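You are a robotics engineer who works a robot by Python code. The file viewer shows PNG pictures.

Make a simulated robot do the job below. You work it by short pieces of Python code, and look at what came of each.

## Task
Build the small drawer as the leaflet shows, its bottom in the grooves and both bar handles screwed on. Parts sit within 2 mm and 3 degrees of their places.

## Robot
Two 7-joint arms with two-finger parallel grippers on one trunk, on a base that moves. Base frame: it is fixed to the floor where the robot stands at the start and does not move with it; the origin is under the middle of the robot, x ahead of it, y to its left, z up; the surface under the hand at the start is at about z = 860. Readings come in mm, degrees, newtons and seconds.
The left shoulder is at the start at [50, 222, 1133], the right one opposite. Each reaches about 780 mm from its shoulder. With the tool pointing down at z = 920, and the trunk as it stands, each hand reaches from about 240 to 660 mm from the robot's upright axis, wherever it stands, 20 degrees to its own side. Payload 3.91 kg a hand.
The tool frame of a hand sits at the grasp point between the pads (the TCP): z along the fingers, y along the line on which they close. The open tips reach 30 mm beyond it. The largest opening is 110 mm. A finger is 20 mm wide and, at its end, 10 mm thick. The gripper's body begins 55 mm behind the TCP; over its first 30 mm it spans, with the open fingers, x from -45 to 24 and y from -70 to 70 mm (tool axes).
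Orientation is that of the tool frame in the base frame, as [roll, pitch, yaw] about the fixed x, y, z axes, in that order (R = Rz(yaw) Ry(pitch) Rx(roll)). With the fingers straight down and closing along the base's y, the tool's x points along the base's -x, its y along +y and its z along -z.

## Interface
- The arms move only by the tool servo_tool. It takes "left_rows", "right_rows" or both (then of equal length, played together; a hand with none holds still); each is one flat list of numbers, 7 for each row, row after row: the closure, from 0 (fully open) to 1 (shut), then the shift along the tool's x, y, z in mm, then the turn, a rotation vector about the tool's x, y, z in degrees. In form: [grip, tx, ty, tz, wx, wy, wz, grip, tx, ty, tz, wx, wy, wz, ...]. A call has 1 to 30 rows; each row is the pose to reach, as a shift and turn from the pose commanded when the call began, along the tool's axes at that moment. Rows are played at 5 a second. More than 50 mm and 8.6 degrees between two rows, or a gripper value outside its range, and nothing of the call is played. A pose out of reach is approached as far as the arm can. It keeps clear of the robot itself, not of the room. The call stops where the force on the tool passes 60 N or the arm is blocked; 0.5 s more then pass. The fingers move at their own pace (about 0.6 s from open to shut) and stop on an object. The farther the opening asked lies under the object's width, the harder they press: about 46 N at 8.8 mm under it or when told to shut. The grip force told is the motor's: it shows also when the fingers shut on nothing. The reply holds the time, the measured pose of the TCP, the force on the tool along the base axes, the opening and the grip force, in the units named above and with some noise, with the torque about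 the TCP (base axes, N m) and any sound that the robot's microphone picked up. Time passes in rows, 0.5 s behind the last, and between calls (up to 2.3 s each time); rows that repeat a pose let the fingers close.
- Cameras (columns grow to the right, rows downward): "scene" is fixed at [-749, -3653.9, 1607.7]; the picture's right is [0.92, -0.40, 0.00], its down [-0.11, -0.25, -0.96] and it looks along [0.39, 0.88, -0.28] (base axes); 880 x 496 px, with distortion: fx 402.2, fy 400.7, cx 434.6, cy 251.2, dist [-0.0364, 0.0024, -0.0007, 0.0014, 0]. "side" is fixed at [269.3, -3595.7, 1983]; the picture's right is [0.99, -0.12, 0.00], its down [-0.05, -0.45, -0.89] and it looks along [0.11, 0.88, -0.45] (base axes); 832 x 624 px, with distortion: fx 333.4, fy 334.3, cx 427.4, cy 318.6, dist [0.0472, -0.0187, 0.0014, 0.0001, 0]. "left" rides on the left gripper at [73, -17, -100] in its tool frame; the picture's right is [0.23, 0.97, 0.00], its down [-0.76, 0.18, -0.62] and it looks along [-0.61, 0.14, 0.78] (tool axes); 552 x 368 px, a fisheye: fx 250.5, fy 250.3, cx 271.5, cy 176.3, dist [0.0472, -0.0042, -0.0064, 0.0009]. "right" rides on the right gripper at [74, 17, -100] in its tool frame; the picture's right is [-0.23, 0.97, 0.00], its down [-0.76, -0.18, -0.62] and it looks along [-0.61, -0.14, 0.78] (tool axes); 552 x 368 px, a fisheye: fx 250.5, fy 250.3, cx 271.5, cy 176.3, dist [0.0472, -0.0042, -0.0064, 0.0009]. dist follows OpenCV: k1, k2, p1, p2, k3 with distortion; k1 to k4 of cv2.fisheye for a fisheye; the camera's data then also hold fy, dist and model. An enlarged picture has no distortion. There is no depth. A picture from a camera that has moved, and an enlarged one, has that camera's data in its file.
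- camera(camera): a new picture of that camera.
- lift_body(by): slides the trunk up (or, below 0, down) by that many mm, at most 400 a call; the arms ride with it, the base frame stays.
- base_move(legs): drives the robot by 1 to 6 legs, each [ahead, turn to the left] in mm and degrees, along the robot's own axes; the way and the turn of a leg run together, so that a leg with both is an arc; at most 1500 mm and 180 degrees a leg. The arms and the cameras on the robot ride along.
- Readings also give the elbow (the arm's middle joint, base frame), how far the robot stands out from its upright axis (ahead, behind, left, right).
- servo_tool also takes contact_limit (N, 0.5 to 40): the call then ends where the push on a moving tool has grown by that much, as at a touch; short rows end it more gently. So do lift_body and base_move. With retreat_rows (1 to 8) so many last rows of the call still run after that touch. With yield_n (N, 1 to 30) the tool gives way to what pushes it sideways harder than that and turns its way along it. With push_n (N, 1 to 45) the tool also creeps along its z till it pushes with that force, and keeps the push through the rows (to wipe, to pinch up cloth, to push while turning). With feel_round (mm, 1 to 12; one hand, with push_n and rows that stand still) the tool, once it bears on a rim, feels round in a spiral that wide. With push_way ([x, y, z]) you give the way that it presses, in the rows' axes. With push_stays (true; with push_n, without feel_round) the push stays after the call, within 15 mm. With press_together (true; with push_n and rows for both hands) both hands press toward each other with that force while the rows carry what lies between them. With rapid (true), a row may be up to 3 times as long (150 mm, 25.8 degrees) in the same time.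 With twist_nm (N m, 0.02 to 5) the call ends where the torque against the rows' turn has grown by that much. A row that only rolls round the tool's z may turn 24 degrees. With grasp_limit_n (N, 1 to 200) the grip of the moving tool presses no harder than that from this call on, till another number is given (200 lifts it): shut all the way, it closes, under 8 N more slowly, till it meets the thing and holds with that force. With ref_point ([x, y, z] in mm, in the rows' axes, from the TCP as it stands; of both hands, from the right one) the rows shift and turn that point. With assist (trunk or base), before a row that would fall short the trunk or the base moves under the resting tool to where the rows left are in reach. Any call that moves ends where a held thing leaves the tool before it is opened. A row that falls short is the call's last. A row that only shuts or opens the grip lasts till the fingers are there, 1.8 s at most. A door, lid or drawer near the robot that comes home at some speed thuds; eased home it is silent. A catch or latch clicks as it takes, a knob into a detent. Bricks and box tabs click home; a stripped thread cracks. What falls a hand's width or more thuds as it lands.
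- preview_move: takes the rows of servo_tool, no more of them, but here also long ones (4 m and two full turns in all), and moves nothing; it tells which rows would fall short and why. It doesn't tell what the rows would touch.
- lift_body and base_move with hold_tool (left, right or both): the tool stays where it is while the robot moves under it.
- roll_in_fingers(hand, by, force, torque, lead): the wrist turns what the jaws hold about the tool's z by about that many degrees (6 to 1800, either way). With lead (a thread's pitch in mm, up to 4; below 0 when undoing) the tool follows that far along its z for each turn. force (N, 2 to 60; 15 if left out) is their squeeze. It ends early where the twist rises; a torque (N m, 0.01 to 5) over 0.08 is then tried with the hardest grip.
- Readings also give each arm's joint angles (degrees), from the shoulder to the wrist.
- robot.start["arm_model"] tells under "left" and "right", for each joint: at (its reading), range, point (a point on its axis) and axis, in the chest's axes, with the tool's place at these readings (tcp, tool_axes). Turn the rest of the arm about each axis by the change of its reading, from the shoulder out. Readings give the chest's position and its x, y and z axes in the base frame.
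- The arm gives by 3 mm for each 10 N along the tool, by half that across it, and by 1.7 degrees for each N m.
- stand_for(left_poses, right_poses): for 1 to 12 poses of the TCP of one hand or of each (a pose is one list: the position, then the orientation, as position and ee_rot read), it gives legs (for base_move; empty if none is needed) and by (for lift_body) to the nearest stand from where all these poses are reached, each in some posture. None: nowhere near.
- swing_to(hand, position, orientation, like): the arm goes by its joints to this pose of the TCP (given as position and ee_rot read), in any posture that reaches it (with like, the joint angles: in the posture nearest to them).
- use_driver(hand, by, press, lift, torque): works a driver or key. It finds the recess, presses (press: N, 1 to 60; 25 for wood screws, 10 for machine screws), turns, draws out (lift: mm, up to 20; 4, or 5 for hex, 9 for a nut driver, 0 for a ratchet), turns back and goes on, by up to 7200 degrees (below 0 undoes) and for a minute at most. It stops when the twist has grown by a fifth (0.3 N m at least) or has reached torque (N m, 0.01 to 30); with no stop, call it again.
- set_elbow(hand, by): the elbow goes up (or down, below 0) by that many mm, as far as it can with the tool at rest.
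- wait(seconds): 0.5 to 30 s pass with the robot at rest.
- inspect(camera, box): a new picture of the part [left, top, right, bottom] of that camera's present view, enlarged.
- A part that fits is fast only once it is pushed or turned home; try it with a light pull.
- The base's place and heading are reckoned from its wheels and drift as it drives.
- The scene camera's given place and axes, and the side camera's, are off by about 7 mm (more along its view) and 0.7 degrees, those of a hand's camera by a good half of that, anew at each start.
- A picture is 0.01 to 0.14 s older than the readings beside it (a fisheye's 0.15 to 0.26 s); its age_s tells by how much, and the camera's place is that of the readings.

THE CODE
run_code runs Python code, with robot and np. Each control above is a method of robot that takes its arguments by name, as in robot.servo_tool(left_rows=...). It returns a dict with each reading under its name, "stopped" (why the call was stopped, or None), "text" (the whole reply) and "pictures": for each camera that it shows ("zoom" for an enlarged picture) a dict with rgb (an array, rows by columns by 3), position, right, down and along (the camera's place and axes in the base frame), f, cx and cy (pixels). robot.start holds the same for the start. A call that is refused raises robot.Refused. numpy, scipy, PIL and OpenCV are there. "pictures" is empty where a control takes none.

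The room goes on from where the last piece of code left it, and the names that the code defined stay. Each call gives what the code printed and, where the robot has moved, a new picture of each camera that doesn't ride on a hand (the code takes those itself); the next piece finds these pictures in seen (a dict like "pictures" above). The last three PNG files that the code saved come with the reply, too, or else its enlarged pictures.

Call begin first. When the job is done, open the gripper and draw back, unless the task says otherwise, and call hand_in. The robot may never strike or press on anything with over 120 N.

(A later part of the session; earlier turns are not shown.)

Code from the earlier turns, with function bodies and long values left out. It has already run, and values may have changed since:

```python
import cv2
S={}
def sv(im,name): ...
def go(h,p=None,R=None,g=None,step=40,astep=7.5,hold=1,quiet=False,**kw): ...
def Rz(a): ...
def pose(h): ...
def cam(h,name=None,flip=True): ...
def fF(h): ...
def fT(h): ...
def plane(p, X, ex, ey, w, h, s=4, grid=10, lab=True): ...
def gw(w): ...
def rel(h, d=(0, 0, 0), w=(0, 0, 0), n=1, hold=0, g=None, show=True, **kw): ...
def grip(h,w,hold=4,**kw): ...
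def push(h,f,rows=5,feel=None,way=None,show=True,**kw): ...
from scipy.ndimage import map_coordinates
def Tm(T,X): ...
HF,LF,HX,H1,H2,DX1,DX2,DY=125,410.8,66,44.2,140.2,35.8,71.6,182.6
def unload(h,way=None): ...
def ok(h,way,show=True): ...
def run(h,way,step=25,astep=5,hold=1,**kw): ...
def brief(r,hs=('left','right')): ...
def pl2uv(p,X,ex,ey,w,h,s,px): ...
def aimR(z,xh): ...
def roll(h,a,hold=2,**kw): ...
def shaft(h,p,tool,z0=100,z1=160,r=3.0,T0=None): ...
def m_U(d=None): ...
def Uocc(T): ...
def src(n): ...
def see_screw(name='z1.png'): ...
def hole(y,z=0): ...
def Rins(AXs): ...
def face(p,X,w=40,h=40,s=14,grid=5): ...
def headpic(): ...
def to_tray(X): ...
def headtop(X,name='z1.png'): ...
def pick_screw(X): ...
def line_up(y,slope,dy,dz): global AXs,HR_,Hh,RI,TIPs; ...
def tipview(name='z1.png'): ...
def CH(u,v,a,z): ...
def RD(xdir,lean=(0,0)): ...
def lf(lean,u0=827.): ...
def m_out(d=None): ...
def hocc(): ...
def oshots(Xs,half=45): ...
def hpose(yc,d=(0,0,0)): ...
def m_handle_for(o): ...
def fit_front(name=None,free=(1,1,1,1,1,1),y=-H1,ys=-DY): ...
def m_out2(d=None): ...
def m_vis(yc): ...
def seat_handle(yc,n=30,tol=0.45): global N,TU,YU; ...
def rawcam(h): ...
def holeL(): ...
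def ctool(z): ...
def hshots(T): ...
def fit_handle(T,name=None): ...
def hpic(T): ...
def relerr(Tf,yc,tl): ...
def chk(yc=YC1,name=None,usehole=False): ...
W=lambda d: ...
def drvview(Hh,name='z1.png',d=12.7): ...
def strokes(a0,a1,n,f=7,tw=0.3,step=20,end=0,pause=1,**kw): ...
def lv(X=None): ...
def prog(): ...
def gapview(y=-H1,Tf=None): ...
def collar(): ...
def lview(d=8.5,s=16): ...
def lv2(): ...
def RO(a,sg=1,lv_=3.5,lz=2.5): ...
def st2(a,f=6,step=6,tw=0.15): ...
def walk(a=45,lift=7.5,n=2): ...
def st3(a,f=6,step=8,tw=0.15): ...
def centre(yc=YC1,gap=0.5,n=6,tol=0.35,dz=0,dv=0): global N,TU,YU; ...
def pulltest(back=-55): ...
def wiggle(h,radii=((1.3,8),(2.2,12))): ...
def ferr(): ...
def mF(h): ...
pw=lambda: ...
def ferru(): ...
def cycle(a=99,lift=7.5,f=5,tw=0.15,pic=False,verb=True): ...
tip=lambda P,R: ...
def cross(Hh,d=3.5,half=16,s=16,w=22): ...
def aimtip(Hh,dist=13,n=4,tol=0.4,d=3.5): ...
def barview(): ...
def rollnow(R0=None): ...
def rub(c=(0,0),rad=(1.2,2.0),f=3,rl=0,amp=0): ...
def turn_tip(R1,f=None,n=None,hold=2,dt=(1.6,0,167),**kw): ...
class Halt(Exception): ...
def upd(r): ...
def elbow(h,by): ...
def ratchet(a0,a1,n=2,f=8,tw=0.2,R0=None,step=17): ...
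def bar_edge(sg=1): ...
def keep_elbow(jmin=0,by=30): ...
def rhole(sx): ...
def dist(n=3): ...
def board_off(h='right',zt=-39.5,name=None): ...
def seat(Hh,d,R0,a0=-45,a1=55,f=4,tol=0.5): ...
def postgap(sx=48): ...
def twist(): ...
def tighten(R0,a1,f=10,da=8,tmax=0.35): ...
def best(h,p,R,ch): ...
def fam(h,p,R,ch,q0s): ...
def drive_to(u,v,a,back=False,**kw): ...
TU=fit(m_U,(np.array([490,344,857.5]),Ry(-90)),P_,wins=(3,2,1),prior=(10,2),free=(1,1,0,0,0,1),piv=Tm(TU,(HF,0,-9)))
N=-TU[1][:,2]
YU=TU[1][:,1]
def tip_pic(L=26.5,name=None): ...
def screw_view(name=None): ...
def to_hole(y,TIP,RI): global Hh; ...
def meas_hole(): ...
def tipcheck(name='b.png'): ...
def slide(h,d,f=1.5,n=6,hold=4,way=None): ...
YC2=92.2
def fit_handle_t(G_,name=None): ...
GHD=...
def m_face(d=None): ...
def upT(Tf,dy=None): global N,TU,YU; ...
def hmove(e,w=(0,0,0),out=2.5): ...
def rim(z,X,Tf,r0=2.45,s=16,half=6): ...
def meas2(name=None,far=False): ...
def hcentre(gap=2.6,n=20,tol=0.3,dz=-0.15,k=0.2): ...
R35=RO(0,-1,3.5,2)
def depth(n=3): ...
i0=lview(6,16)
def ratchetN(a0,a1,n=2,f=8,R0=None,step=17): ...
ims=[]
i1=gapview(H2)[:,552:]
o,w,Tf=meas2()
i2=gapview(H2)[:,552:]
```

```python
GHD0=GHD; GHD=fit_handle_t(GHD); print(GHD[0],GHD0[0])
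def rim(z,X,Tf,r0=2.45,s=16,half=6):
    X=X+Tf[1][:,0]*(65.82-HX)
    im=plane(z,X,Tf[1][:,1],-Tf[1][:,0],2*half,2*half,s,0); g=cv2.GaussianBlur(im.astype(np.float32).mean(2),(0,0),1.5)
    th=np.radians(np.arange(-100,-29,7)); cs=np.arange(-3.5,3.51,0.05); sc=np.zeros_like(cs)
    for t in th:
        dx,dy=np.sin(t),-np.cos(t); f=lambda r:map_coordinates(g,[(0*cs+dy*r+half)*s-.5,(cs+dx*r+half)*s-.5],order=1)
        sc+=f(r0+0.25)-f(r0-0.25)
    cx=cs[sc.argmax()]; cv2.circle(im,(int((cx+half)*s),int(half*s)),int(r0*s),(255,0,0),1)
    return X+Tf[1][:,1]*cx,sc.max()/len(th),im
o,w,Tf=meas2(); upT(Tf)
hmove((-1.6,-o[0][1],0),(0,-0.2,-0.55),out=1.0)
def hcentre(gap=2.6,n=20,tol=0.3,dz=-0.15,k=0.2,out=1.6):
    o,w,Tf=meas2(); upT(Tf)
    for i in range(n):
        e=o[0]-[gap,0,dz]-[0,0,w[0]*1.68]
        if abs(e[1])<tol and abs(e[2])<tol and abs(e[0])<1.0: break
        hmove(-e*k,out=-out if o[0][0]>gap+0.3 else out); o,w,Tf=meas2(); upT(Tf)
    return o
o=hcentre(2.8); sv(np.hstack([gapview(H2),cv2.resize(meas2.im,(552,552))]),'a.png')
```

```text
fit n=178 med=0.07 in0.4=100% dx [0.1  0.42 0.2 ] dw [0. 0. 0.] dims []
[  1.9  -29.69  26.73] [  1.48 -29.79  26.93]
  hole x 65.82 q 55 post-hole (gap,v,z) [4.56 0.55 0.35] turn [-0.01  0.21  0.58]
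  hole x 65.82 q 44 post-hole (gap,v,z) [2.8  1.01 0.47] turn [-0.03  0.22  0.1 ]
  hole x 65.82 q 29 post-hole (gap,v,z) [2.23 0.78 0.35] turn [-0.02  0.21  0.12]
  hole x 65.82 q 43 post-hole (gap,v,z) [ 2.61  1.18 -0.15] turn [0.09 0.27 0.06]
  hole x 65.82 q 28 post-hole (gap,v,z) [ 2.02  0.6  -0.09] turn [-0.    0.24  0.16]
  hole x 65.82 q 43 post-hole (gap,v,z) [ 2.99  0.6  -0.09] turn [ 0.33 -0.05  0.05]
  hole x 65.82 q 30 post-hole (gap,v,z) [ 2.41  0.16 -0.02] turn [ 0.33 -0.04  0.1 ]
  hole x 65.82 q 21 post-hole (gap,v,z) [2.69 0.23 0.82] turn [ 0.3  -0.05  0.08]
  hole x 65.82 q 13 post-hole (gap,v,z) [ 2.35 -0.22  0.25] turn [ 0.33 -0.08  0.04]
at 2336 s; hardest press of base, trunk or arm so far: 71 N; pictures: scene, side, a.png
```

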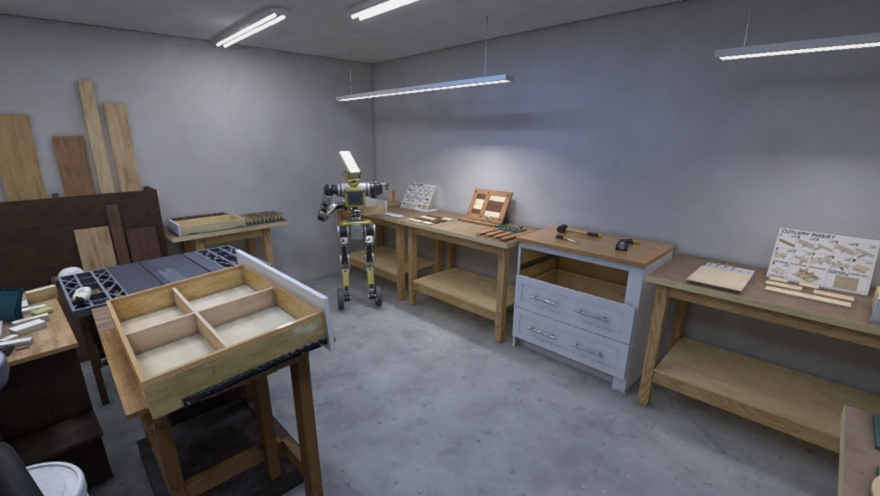

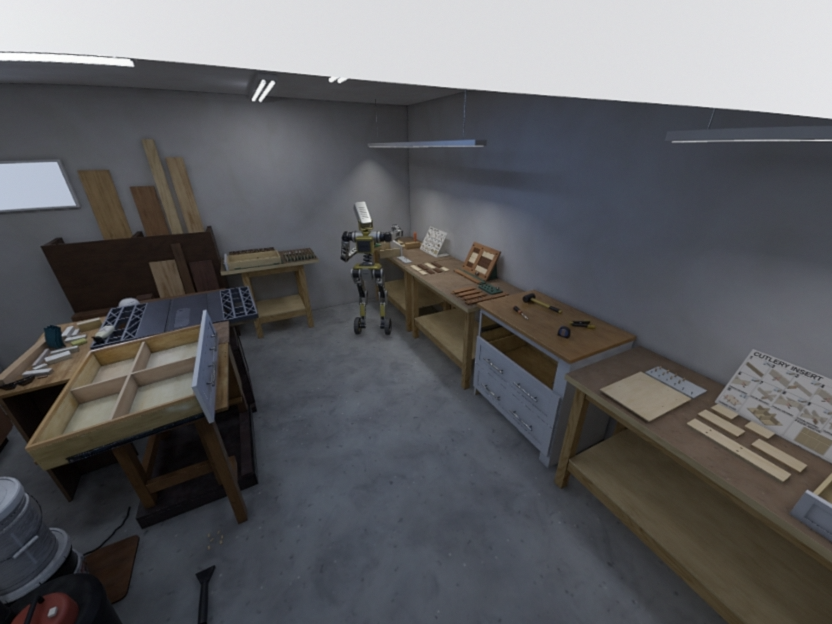

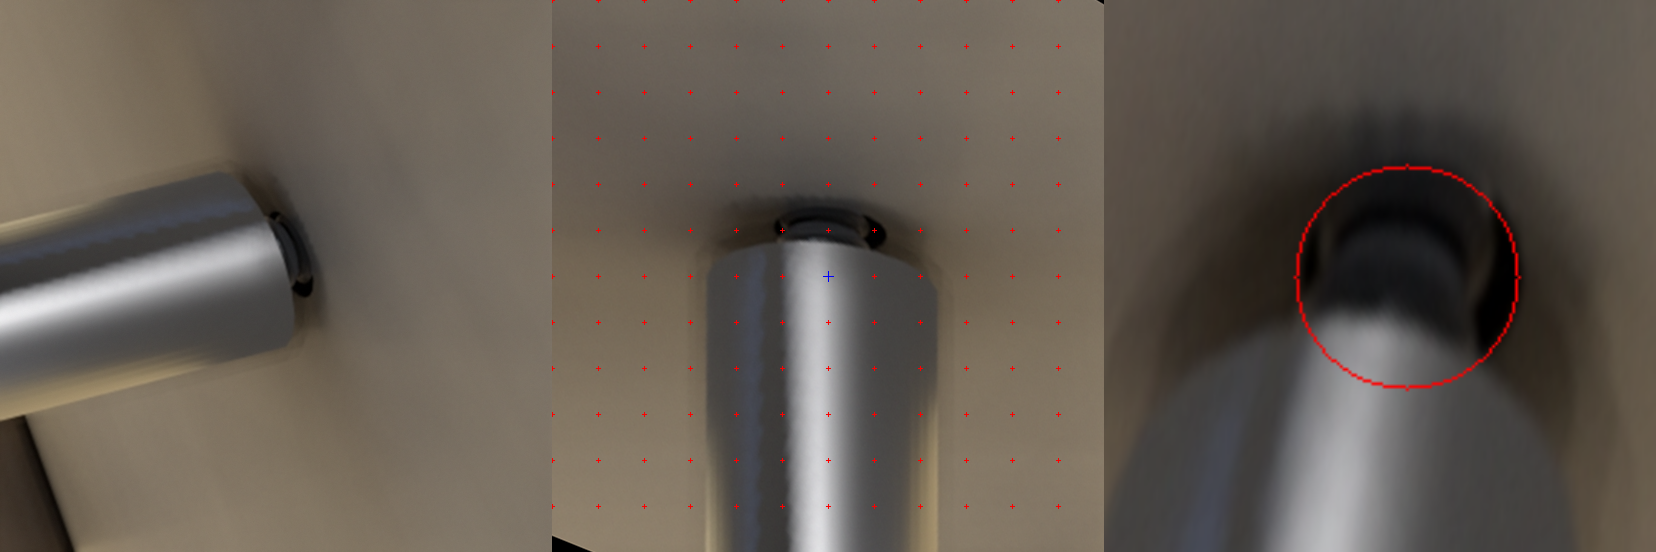

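```python
R0i=RD((0,0,-1),(0,-0.015)); Hh=hole(H1)
way=[(tip(hole(H2)-N*50-YU*25,RO(-45,-1,2,2)),RO(-45,-1,2,2)),(tip(Hh-N*48,R0i),R0i),(tip(Hh-N*36,R0i),R0i)]
if ok('left',way): run('left',way,hold=2)
e=aimtip(Hh,dist=22,d=13,tol=0.5); sv(cv2.resize(cross.im,None,fx=2,fy=2),'a.png'); print(S['left_joint angles'])
```

```text
every row is in reach
t=2342 stop=None | l p=[288.1 390.9 929.9] z=[ 1.    -0.012 -0.01 ] x=[-0.01  0.   -1.  ] F=[ 0.9 -0.7 -0.6] T=[ 0.01  0.04 -0.02] w=26.4 g=46
   hardest press of base, trunk or arm so far: 71 N
[12.0, 14.6, -28.5, 104.0, 82.2, -35.1, -58.4]
cross q=0.79 ang 0  head-tip [24.43 -3.23 -0.55]
cross q=0.78 ang 0  head-tip [20.5  -0.4  -0.14]
[11.8, 14.2, -28.9, 104.1, 81.5, -34.7, -58.2]
at 2344 s; hardest press of base, trunk or arm so far: 71 N; pictures: scene, side, a.png
```

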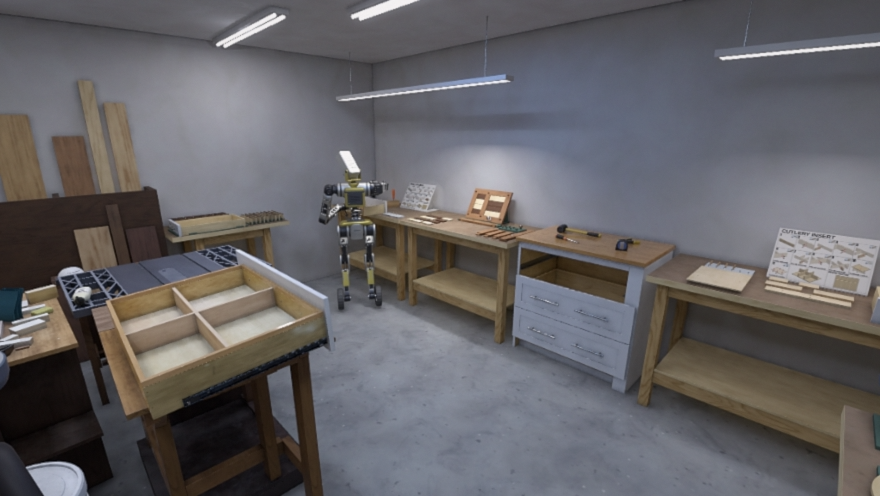

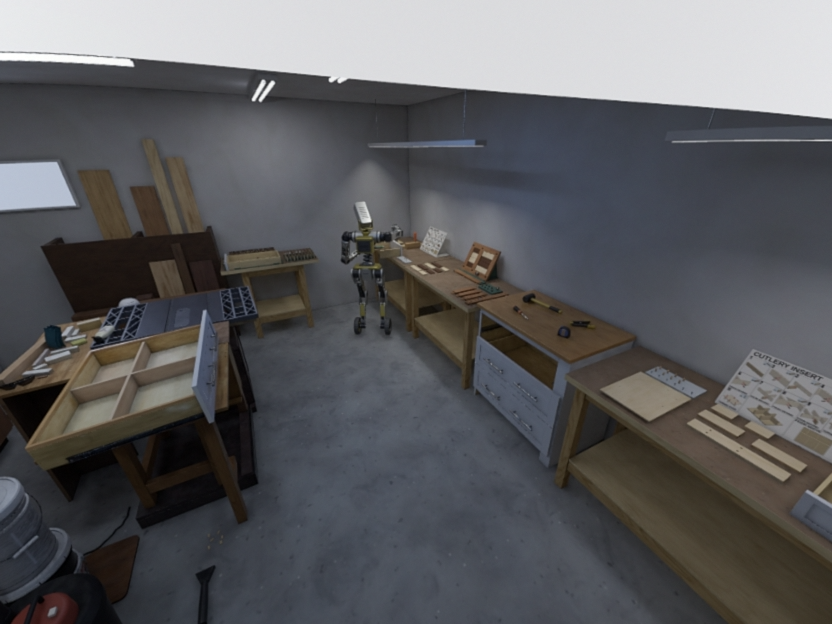

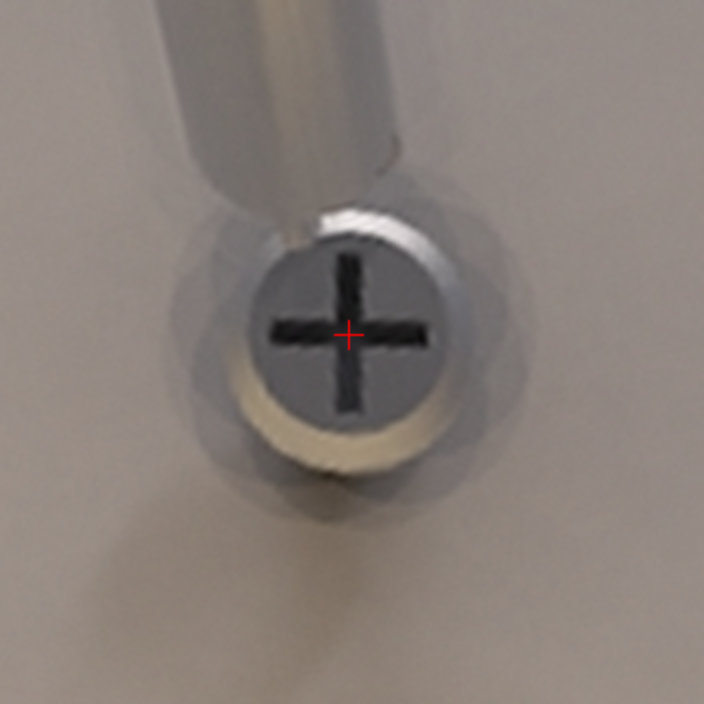

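```python
R35=R0i
rel('left',W((17.5,-0.4,0.3)),n=3,hold=1,show=False); u0=pose('left')[0]@N
for i in range(5):
    r=push('left',2.5,rows=6,way=N,show=False); print(round(pose('left')[0]@N-u0,1),fF('left'),fF('right'))
    if -fF('left')@N>1.8 and pose('left')[0]@N-u0>8: break
print(depth(5)); i0=lview(6,16)
r=st2(60,f=4,step=4); print(depth(5)); i1=lview(6,16)
r=st2(-110,f=5,step=10,tw=None); print(depth(5))
r=st2(110,f=6,step=8); print(depth(5)); i2=lview(4,16)
sv(np.hstack([i0,i1,i2]),'a.png')
```

```text
4.2 [-0.13 -0.06 -0.6 ] [-0.09  0.03 -1.1 ]
9.2 [-0.99 -0.38 -1.1 ] [-0.95  0.03 -1.1 ]
13.7 [-0.26  1.05  0.5 ] [ 0.36  0.4  -1.3 ]
14.1 [-1.55  0.99 -0.4 ] [ 1.5   0.62 -1.3 ]
14.1 [-2.32  0.95 -0.1 ] [ 1.86 -0.15 -0.7 ]
24.1
t=2356 stop=None | l p=[322.3 388.6 929.9] z=[ 1.    -0.02  -0.008] x=[ 0.01  0.87 -0.5 ] F=[-2.3 -1.1  0.4] T=[-0.01  0.04 -0.11] w=26.4 g=46
   hardest press of base, trunk or arm so far: 71 N
   right [ 3.34 -0.47 -0.5 ] [-0.02 -0.07  0.16]
23.2
t=2358 stop=None | l p=[322.4 390.5 927.8] z=[ 1.    -0.007 -0.007] x=[-0.01 -0.76 -0.64] F=[-4.8  1.5 -0.2] T=[0.05 0.05 0.18] w=26.4 g=46
   hardest press of base, trunk or arm so far: 71 N
   right [ 3.44  0.98 -1.7 ] [ 0.07 -0.1   0.13]
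24.4
t=2362 stop=None | l p=[323.6 387.9 929.8] z=[ 1.    -0.017 -0.012] x=[ 0.01  0.87 -0.5 ] F=[-5.2 -0.6 -0.3] T=[ 0.02 -0.01 -0.12] w=26.4 g=46
   hardest press of base, trunk or arm so far: 71 N
   right [ 4.   -0.71 -0.7 ] [-0.04 -0.12  0.26]
23.8
at 2362 s; hardest press of base, trunk or arm so far: 71 N; pictures: scene, side, a.png
```

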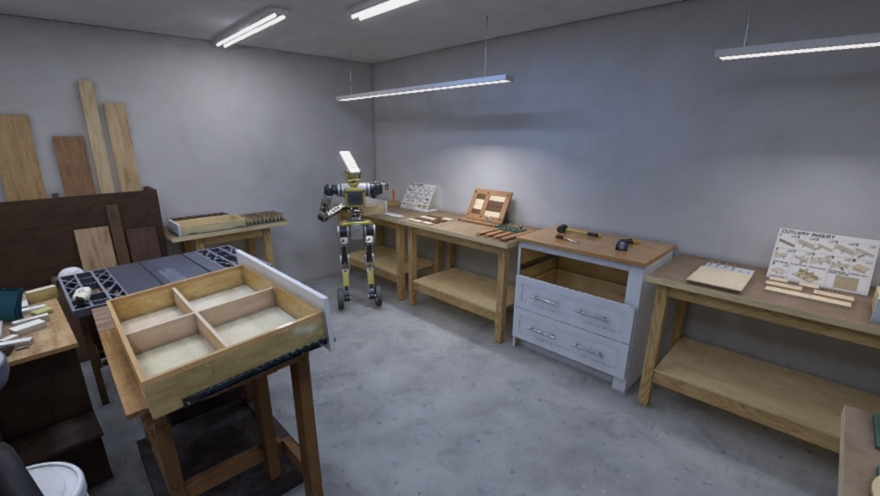

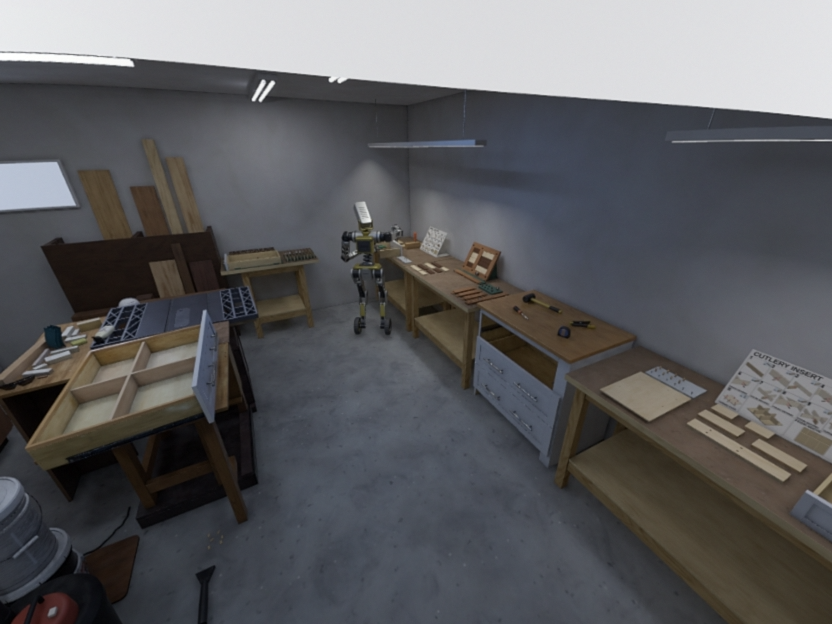

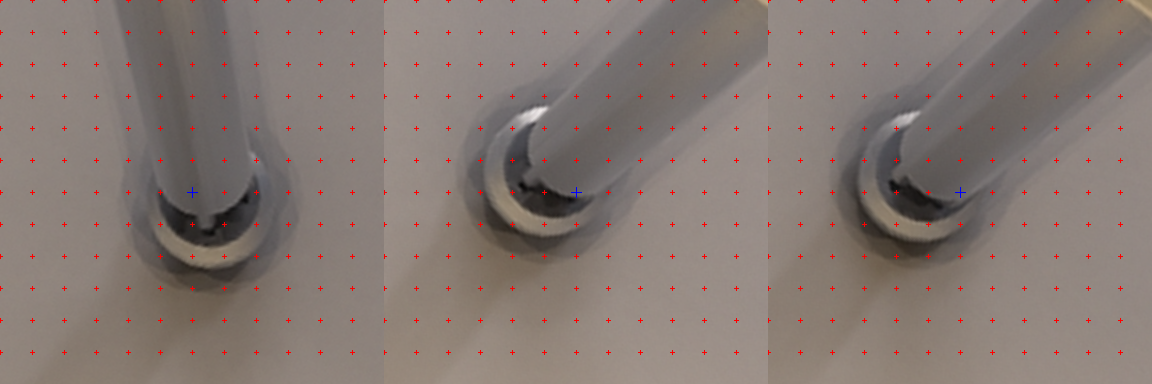

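```python
for i in range(2): r=ratchetN(-50,60,2,f=6.5,step=19)
r=st2(35,f=6,step=8)
unload('left',way=N); r=rel('left',-N*14,n=3,hold=1,show=False); r=rel('left',-N*16,n=2,hold=1,show=False)
o,w,Tf=meas2(); i1=lview(3,24)
r=rel('right',N*(4.8-o[0][0]),n=2,hold=3); o,w,Tf=meas2(); upT(Tf); i2=lview(3,24)
sv(np.hstack([i1,i2]),'a.png'); sv(gapview(H2),'b.png')
```

```text
t2368  roll 60 j2 17.9 j7 -114 FL [-6.9  -1.42 -0.6 ] TL [ 0.01 -0.03 -0.23] FR [ 7.24  0.88 -1.5 ] depth 22.1
t2374  roll 60 j2 18.5 j7 -115 FL [-6.65 -1.31 -0.4 ] TL [ 0.03  0.01 -0.19] FR [ 6.74  0.1  -1.3 ] depth 22.2
t=2376 stop=None | l p=[325.1 387.4 928.5] z=[ 1.    -0.021 -0.019] x=[0.02 1.   0.09] F=[-7.7 -1.7 -2.1] T=[-0.    0.14 -0.29] w=26.4 g=46
   hardest press of base, trunk or arm so far: 71 N
   right [ 7.42  1.98 -1.1 ] [ 0.06 -0.16  0.21]
  hole x 65.82 q 13 post-hole (gap,v,z) [ 2.21 -0.21  0.07] turn [ 0.31 -0.06  0.05]
t=2380 stop=None | r p=[545.2 431.4 951.2] z=[ 0.014  0.005 -1.   ] x=[0.01 1.   0.01] F=[-0.5 -0.1 -0.7] T=[ 0.04 -0.01  0.03] w=11.0 g=44
   hardest press of base, trunk or arm so far: 71 N
  hole x 65.82 q 22 post-hole (gap,v,z) [4.84 0.13 0.73] turn [ 0.26 -0.06  0.1 ]
at 2380 s; hardest press of base, trunk or arm so far: 71 N; pictures: scene, side, a.png, b.png
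```

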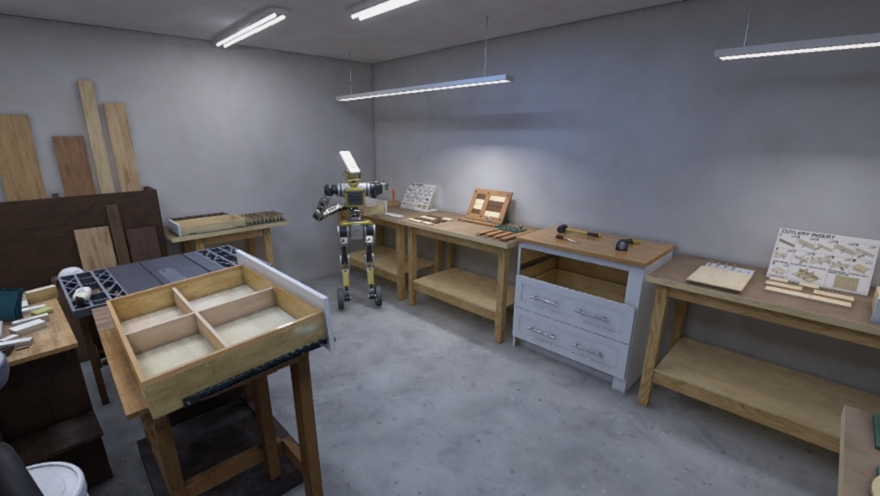

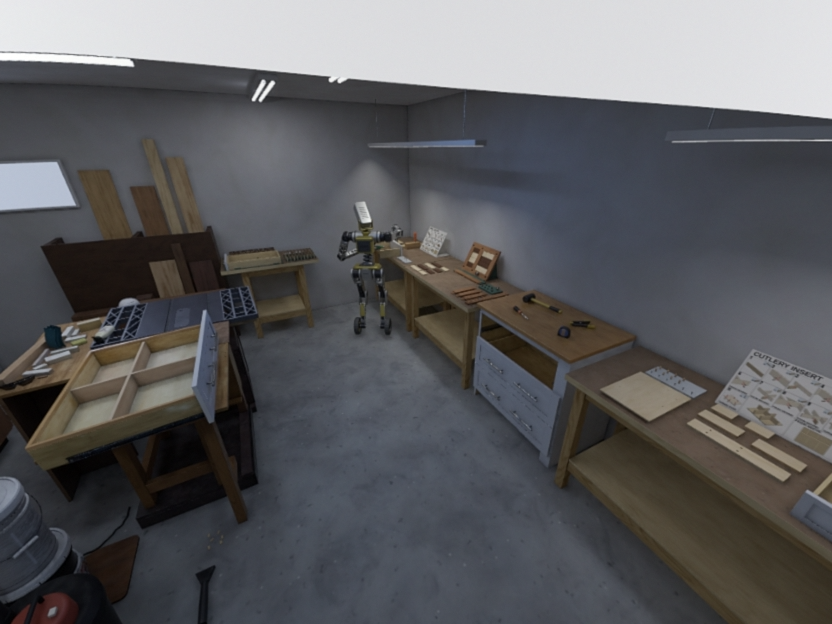

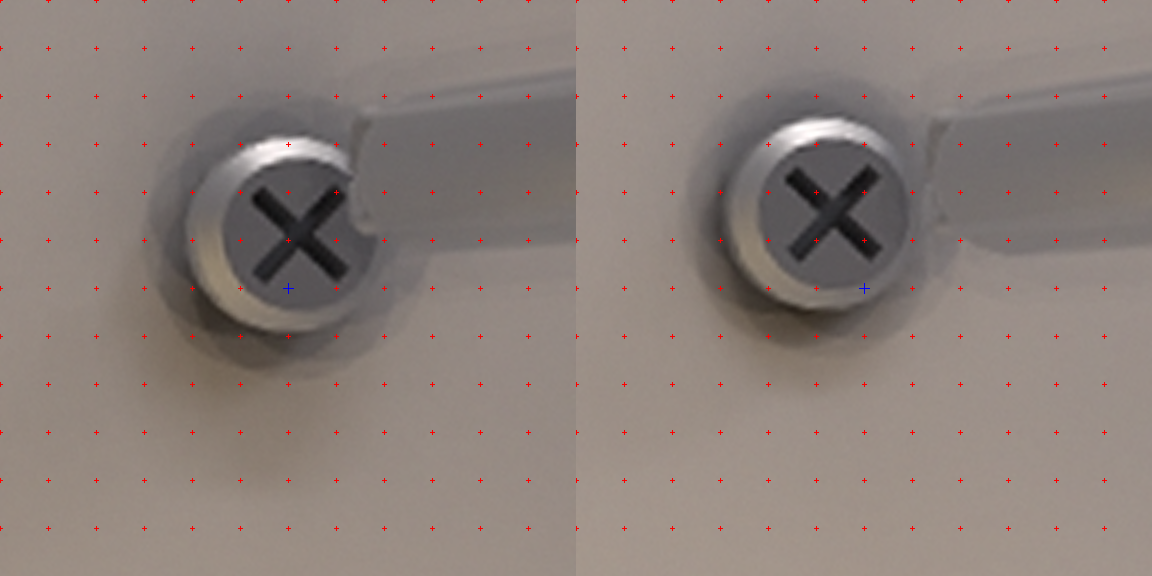

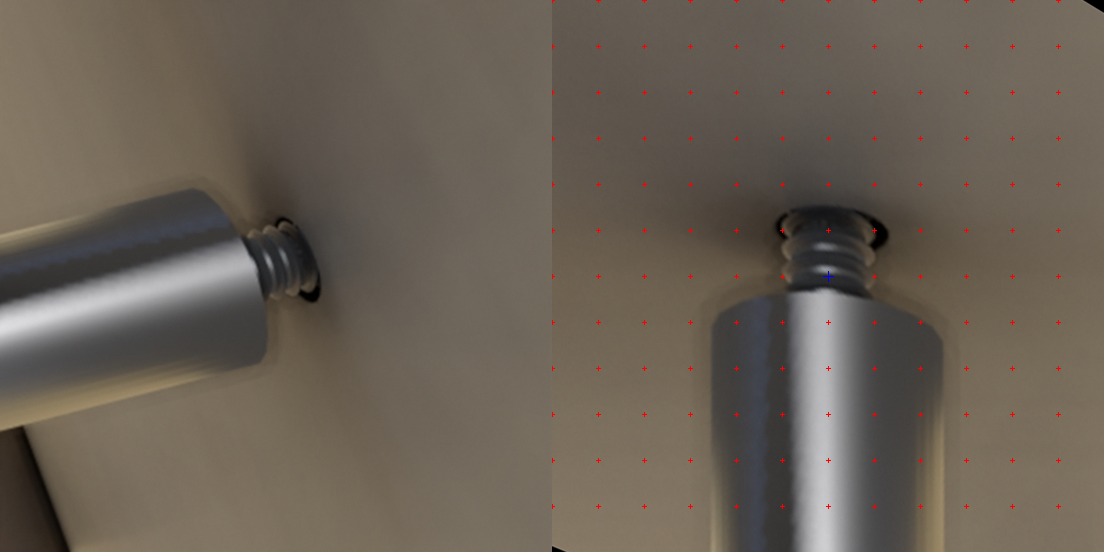

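```python
r=rel('right',-N*2.2,n=2,hold=2,show=False)
r=roll('left',-rollnow(R0i)-30); Hh=hole(H1)
e=aimtip(Hh,dist=20,d=6.3,tol=0.7)
r=rel('left',W((e[0]-5,e[1],e[2])),n=3,hold=2,contact_limit=3)
r=upd(robot.use_driver(hand='left',by=540,press=4,lift=6,torque=0.3)); brief(r); print(S['left_joint angles'],depth(5),rollnow(R0i))
o,w,Tf=meas2(); sv(np.hstack([gapview(H2)[:,552:],cv2.resize(lview(5,20),(552,552))]),'b.png')
```

```text
cross q=0.80 ang 45  head-tip [25.72  1.8   0.77]
cross q=0.81 ang 45  head-tip [19.66 -0.02 -1.27]
cross q=0.81 ang 45  head-tip [19.98 -0.23  0.41]
t=2388 stop=None | l p=[311.4 390.1 929.7] z=[ 1.    -0.011 -0.01 ] x=[-0.01 -0.5  -0.87] F=[ 1.1 -0.4 -1. ] T=[-0.    0.05  0.02] w=26.4 g=46
   hardest press of base, trunk or arm so far: 71 N
t=2446 stop=None | l p=[321.5 387.7 925.8] z=[ 1.    -0.011 -0.009] x=[-0.01 -0.74 -0.67] F=[ 0.1 -0.4 -0.9] T=[0.   0.01 0.01] w=26.4 g=46 | r p=[542.6 432.6 952. ] z=[ 0.014  0.002 -1.   ] x=[0.01 1.   0.  ] F=[ 1.7  0.  -0.5] T=[ 0.   -0.05  0.05] w=11.0 g=44
   hardest press of base, trunk or arm so far: 71 N / turned: 538.0
[18.5, 15.0, -37.3, 99.0, 82.4, -27.2, -8.1] 24.2 -47.90060097252118
  hole x 65.82 q 13 post-hole (gap,v,z) [ 2.49 -4.18  0.44] turn [ 0.3  -0.12  0.19]
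at 2446 s; hardest press of base, trunk or arm so far: 71 N; pictures: scene, side, b.png
```

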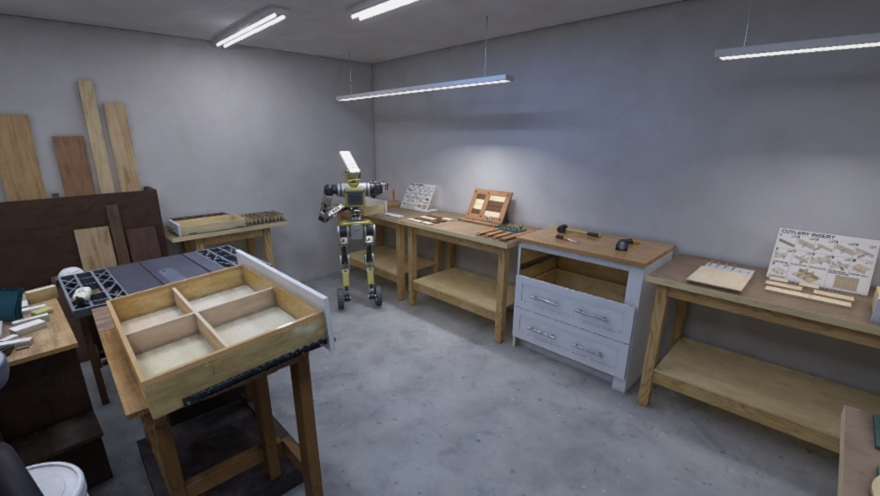

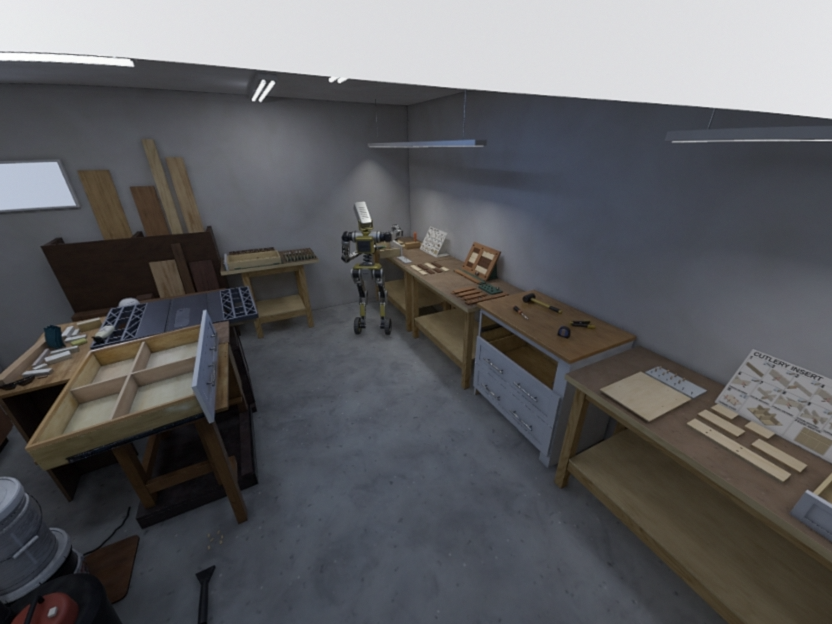

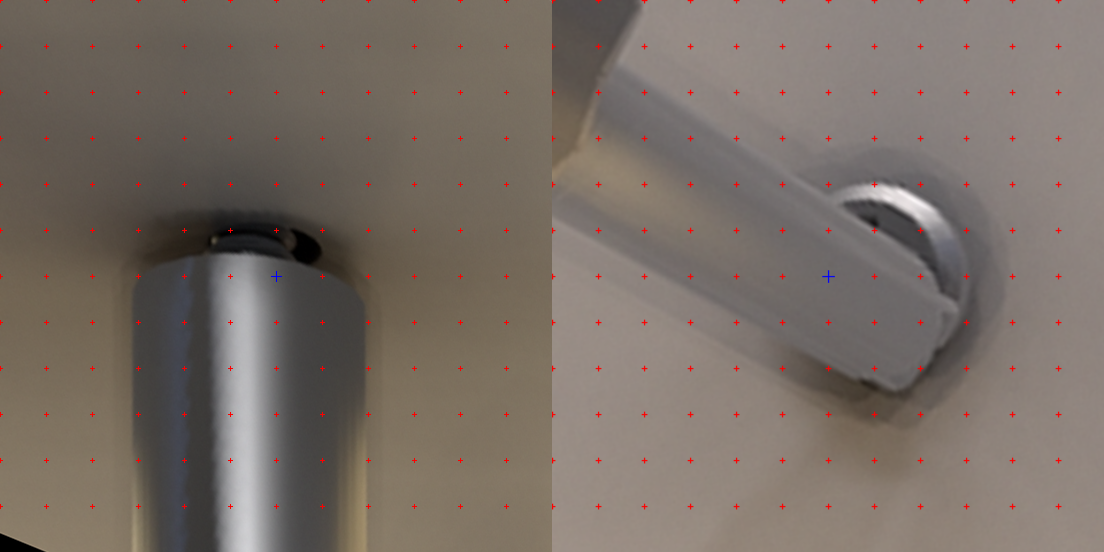

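```python
r=rel('left',-N*26,n=3,hold=1,show=False); r=roll('left',-rollnow(R0i)-135)
r=go('left',tip(Hh-N*27,R0i@Rz(-135)),R0i@Rz(-135),hold=3,quiet=True); print(S['left_joint angles'])
e=aimtip(Hh,dist=20,d=5.8,tol=0.45); sv(cv2.resize(cross.im,None,fx=2,fy=2),'a.png')
rel('left',W((e[0]-3,e[1],e[2])),n=3,hold=2,contact_limit=3,show=False); push('left',3,rows=6,way=N,show=False); print(depth(6))
r=st2(100,f=4,step=5); print(depth(6)); i0=lview(4,16)
r=st2(125,f=5,step=8); print(depth(6),S['left_joint angles']); i1=lview(4,16); sv(np.hstack([i0,i1]),'b.png')
```

```text
[12.7, 13.3, -29.7, 101.7, 82.5, -34.0, 74.6]
cross q=0.68 ang 5  head-tip [19.63 -0.63  3.36]
cross q=0.66 ang 5  head-tip [19.18 -0.73 -0.2 ]
cross q=0.65 ang 5  head-tip [19.7   0.57 -0.26]
cross q=0.66 ang 5  head-tip [21.32  0.55  0.31]
cross q=0.67 ang 5  head-tip [20.5  -0.61  0.19]
25.4
t=2464 stop=None | l p=[323.1 389.8 926. ] z=[ 1.    -0.018 -0.003] x=[-0.01 -0.57 -0.82] F=[-4.9  0.1 -0.3] T=[-0.02 -0.09 -0.03] w=26.4 g=46
   hardest press of base, trunk or arm so far: 71 N
   right [ 4.37 -0.85 -2.3 ] [ 0.04 -0.07  0.14]
24.7
t=2468 stop=None | l p=[323.2 387.8 925. ] z=[ 1.    -0.017 -0.005] x=[0.02 1.   0.01] F=[-4.  -0.6 -0.6] T=[-0.04 -0.02 -0.04] w=26.4 g=46
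   hardest press of base, trunk or arm so far: 71 N
   right [ 4.49 -0.25 -1.7 ] [-0.02  0.04  0.12]
23.8 [23.2, 19.5, -44.3, 98.2, 88.5, -20.9, -146.9]
at 2468 s; hardest press of base, trunk or arm so far: 71 N; pictures: scene, side, a.png, b.png
```

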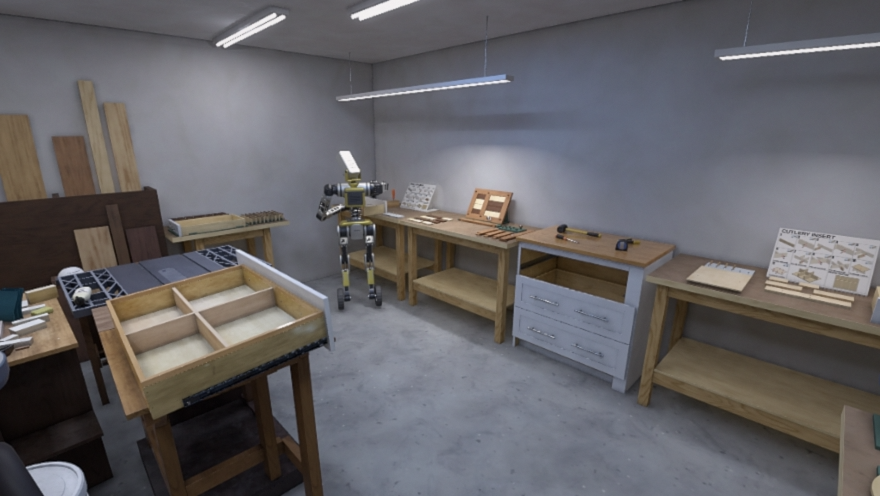

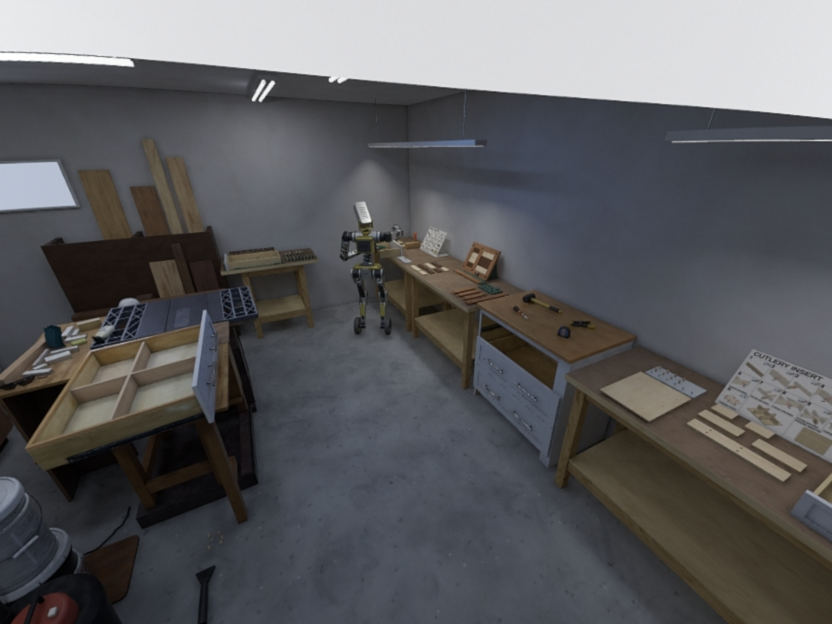

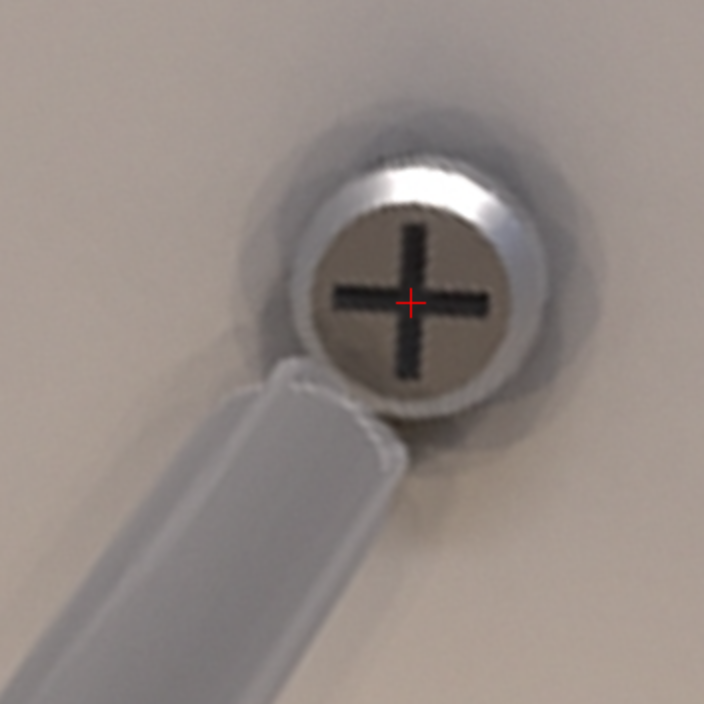

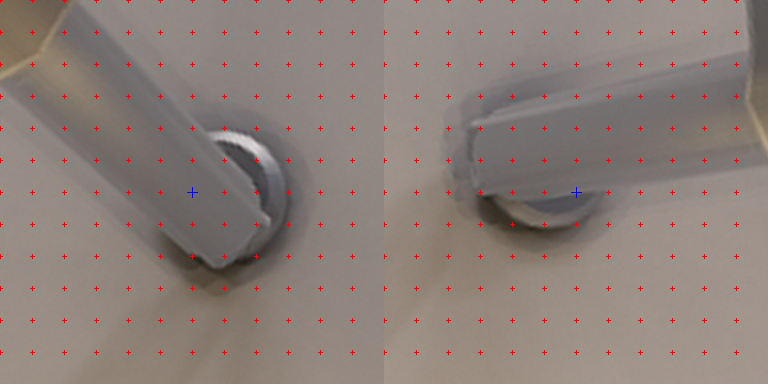

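```python
RPT=[2.3,-0.6,167.]
def sweep(a,f=3.5,step=4,tw=None,hold=2):
    k=int(np.ceil(abs(a)/step)); rows=[]
    for i in list(range(1,k+1))+[k]*hold: rows+=[1.,0,0,0,0,0,float(a*i/k)]
    kw={'twist_nm':tw} if tw else {}
    return upd(robot.servo_tool(left_rows=rows,push_n=f,push_way=pw(),ref_point=RPT,**kw))
unload('left',way=N); r=rel('left',-N*24,n=3,hold=1,show=False); r=roll('left',-rollnow(R0i)-135)
r=go('left',tip(Hh-N*27,R0i@Rz(-135)),R0i@Rz(-135),hold=3,quiet=True)
e=aimtip(Hh,dist=20,d=5.8,tol=0.45,n=6)
rel('left',W((e[0]-3,e[1],e[2])),n=3,hold=2,contact_limit=3,show=False); push('left',3,rows=6,way=N,show=False); print(depth(6)); i0=lview(4,16)
r=sweep(95); print(depth(6)); i1=lview(4,16); sv(np.hstack([i0,i1]),'b.png')
```

```text
cross q=0.70 ang 35  head-tip [21.34  0.06  2.84]
cross q=0.67 ang 35  head-tip [20.   -0.3  -0.41]
25.7
19.7
at 2484 s; hardest press of base, trunk or arm so far: 71 N; pictures: scene, side, b.png
```

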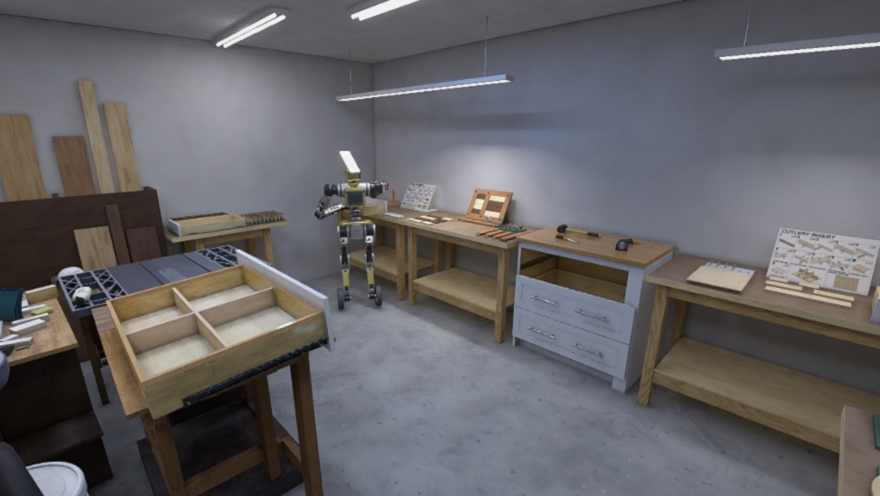

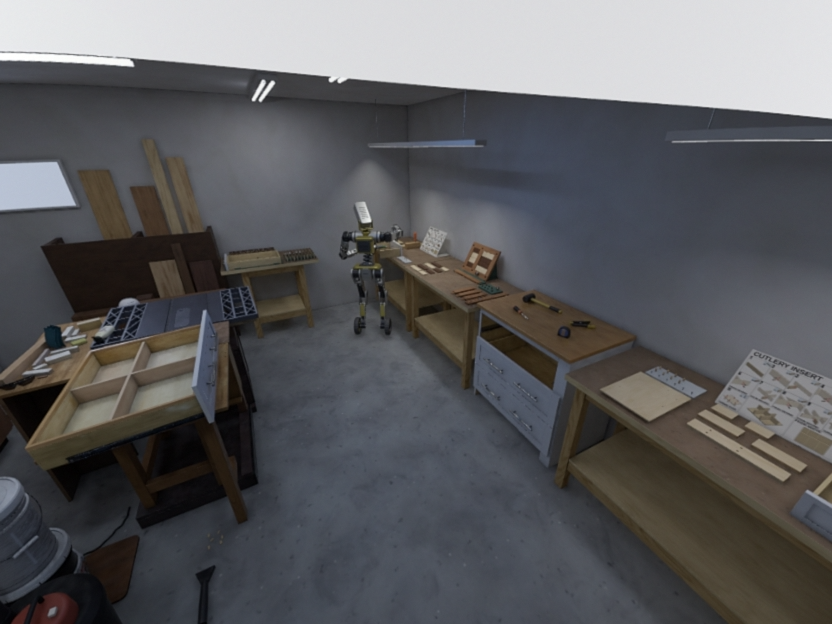

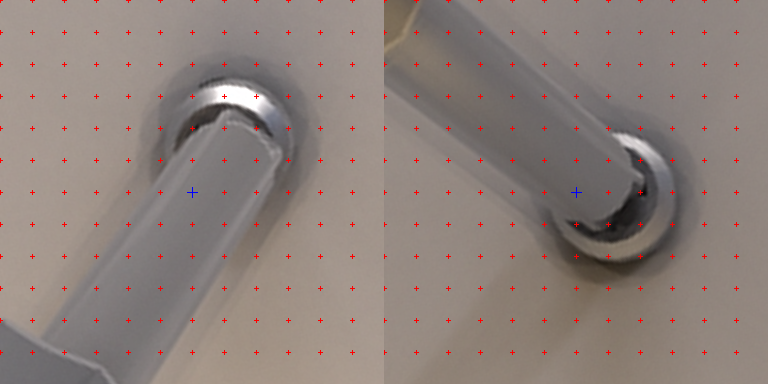

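```python
r=sweep(125,f=4.5,step=8); print(depth(6))
unload('left',way=N); r=rel('left',-N*45,n=4,hold=1,show=False)
r=rel('right',N*1.5,n=2,hold=2,show=False); i0=gapview(H2)[:,552:]
r=grip('right',19,hold=4); i1=gapview(H2)[:,552:]
sv(np.hstack([i0,i1]),'a.png'); cam('right','b.png')
```

```text
20.2
t=2493 stop=None | r p=[543.4 432.6 951.9] z=[ 0.014  0.002 -1.   ] x=[0.01 1.   0.  ] F=[-0.1 -0.3 -1.2] T=[-0.01 -0.02  0.01] w=18.6 g=0
   hardest press of base, trunk or arm so far: 71 N
at 2493 s; hardest press of base, trunk or arm so far: 71 N; pictures: scene, side, a.png, b.png
```

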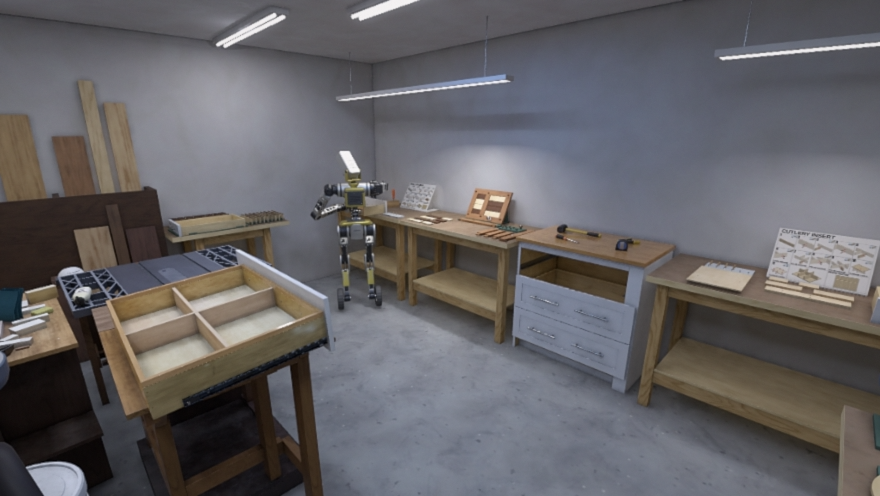

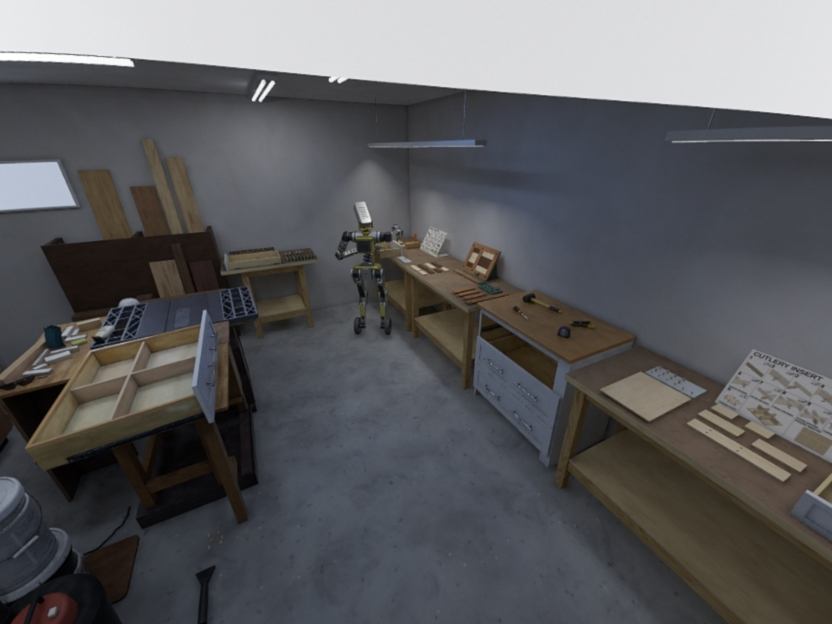

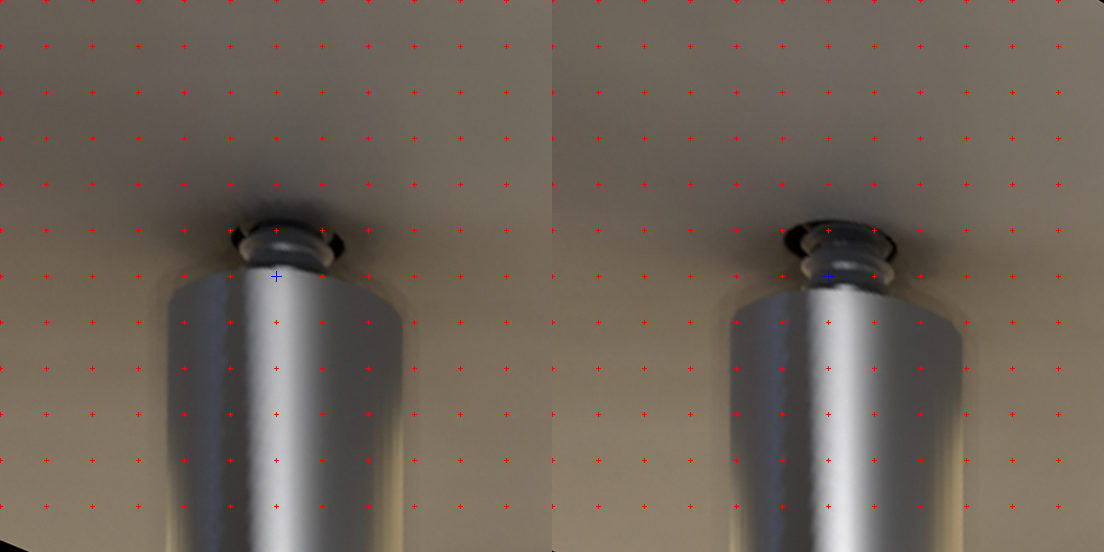

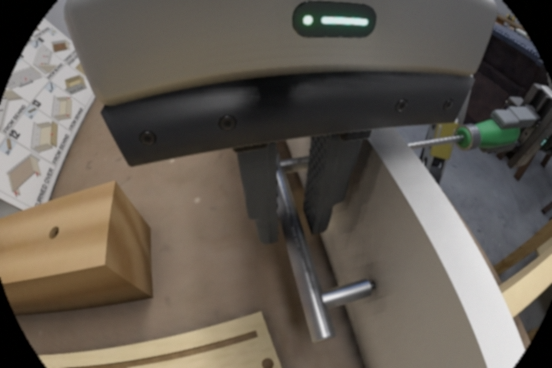

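```python
r=rel('right',(1.0,0,30),n=3,hold=1,contact_limit=6,show=False); r=rel('right',(0,0,52),n=3,hold=1,show=False)
RHn=aimR((0,0,-1),YU); X=Tm(TU,(HF,YC2,-9))
r=go('right',X+[0,0,50],RHn,g=gw(28),hold=2,quiet=True); r=go('right',X+[0,0,36],RHn,hold=3)
y0,ang=board_off(zt=36,name='a.png')
```

```text
t=2498 stop=None | r p=[ 500.9  434.2 1018.3] z=[-0.002 -0.003 -1.   ] x=[ 0.02  1.   -0.  ] F=[-0.3  0.   1.2] T=[0.02 0.02 0.  ] w=28.0 g=0
   hardest press of base, trunk or arm so far: 71 N
edges [[-8.9, 9.4], [-9.0, 9.3]] middle at tcp 0.3 angle -0.2
at 2498 s; hardest press of base, trunk or arm so far: 71 N; pictures: scene, side, a.png
```

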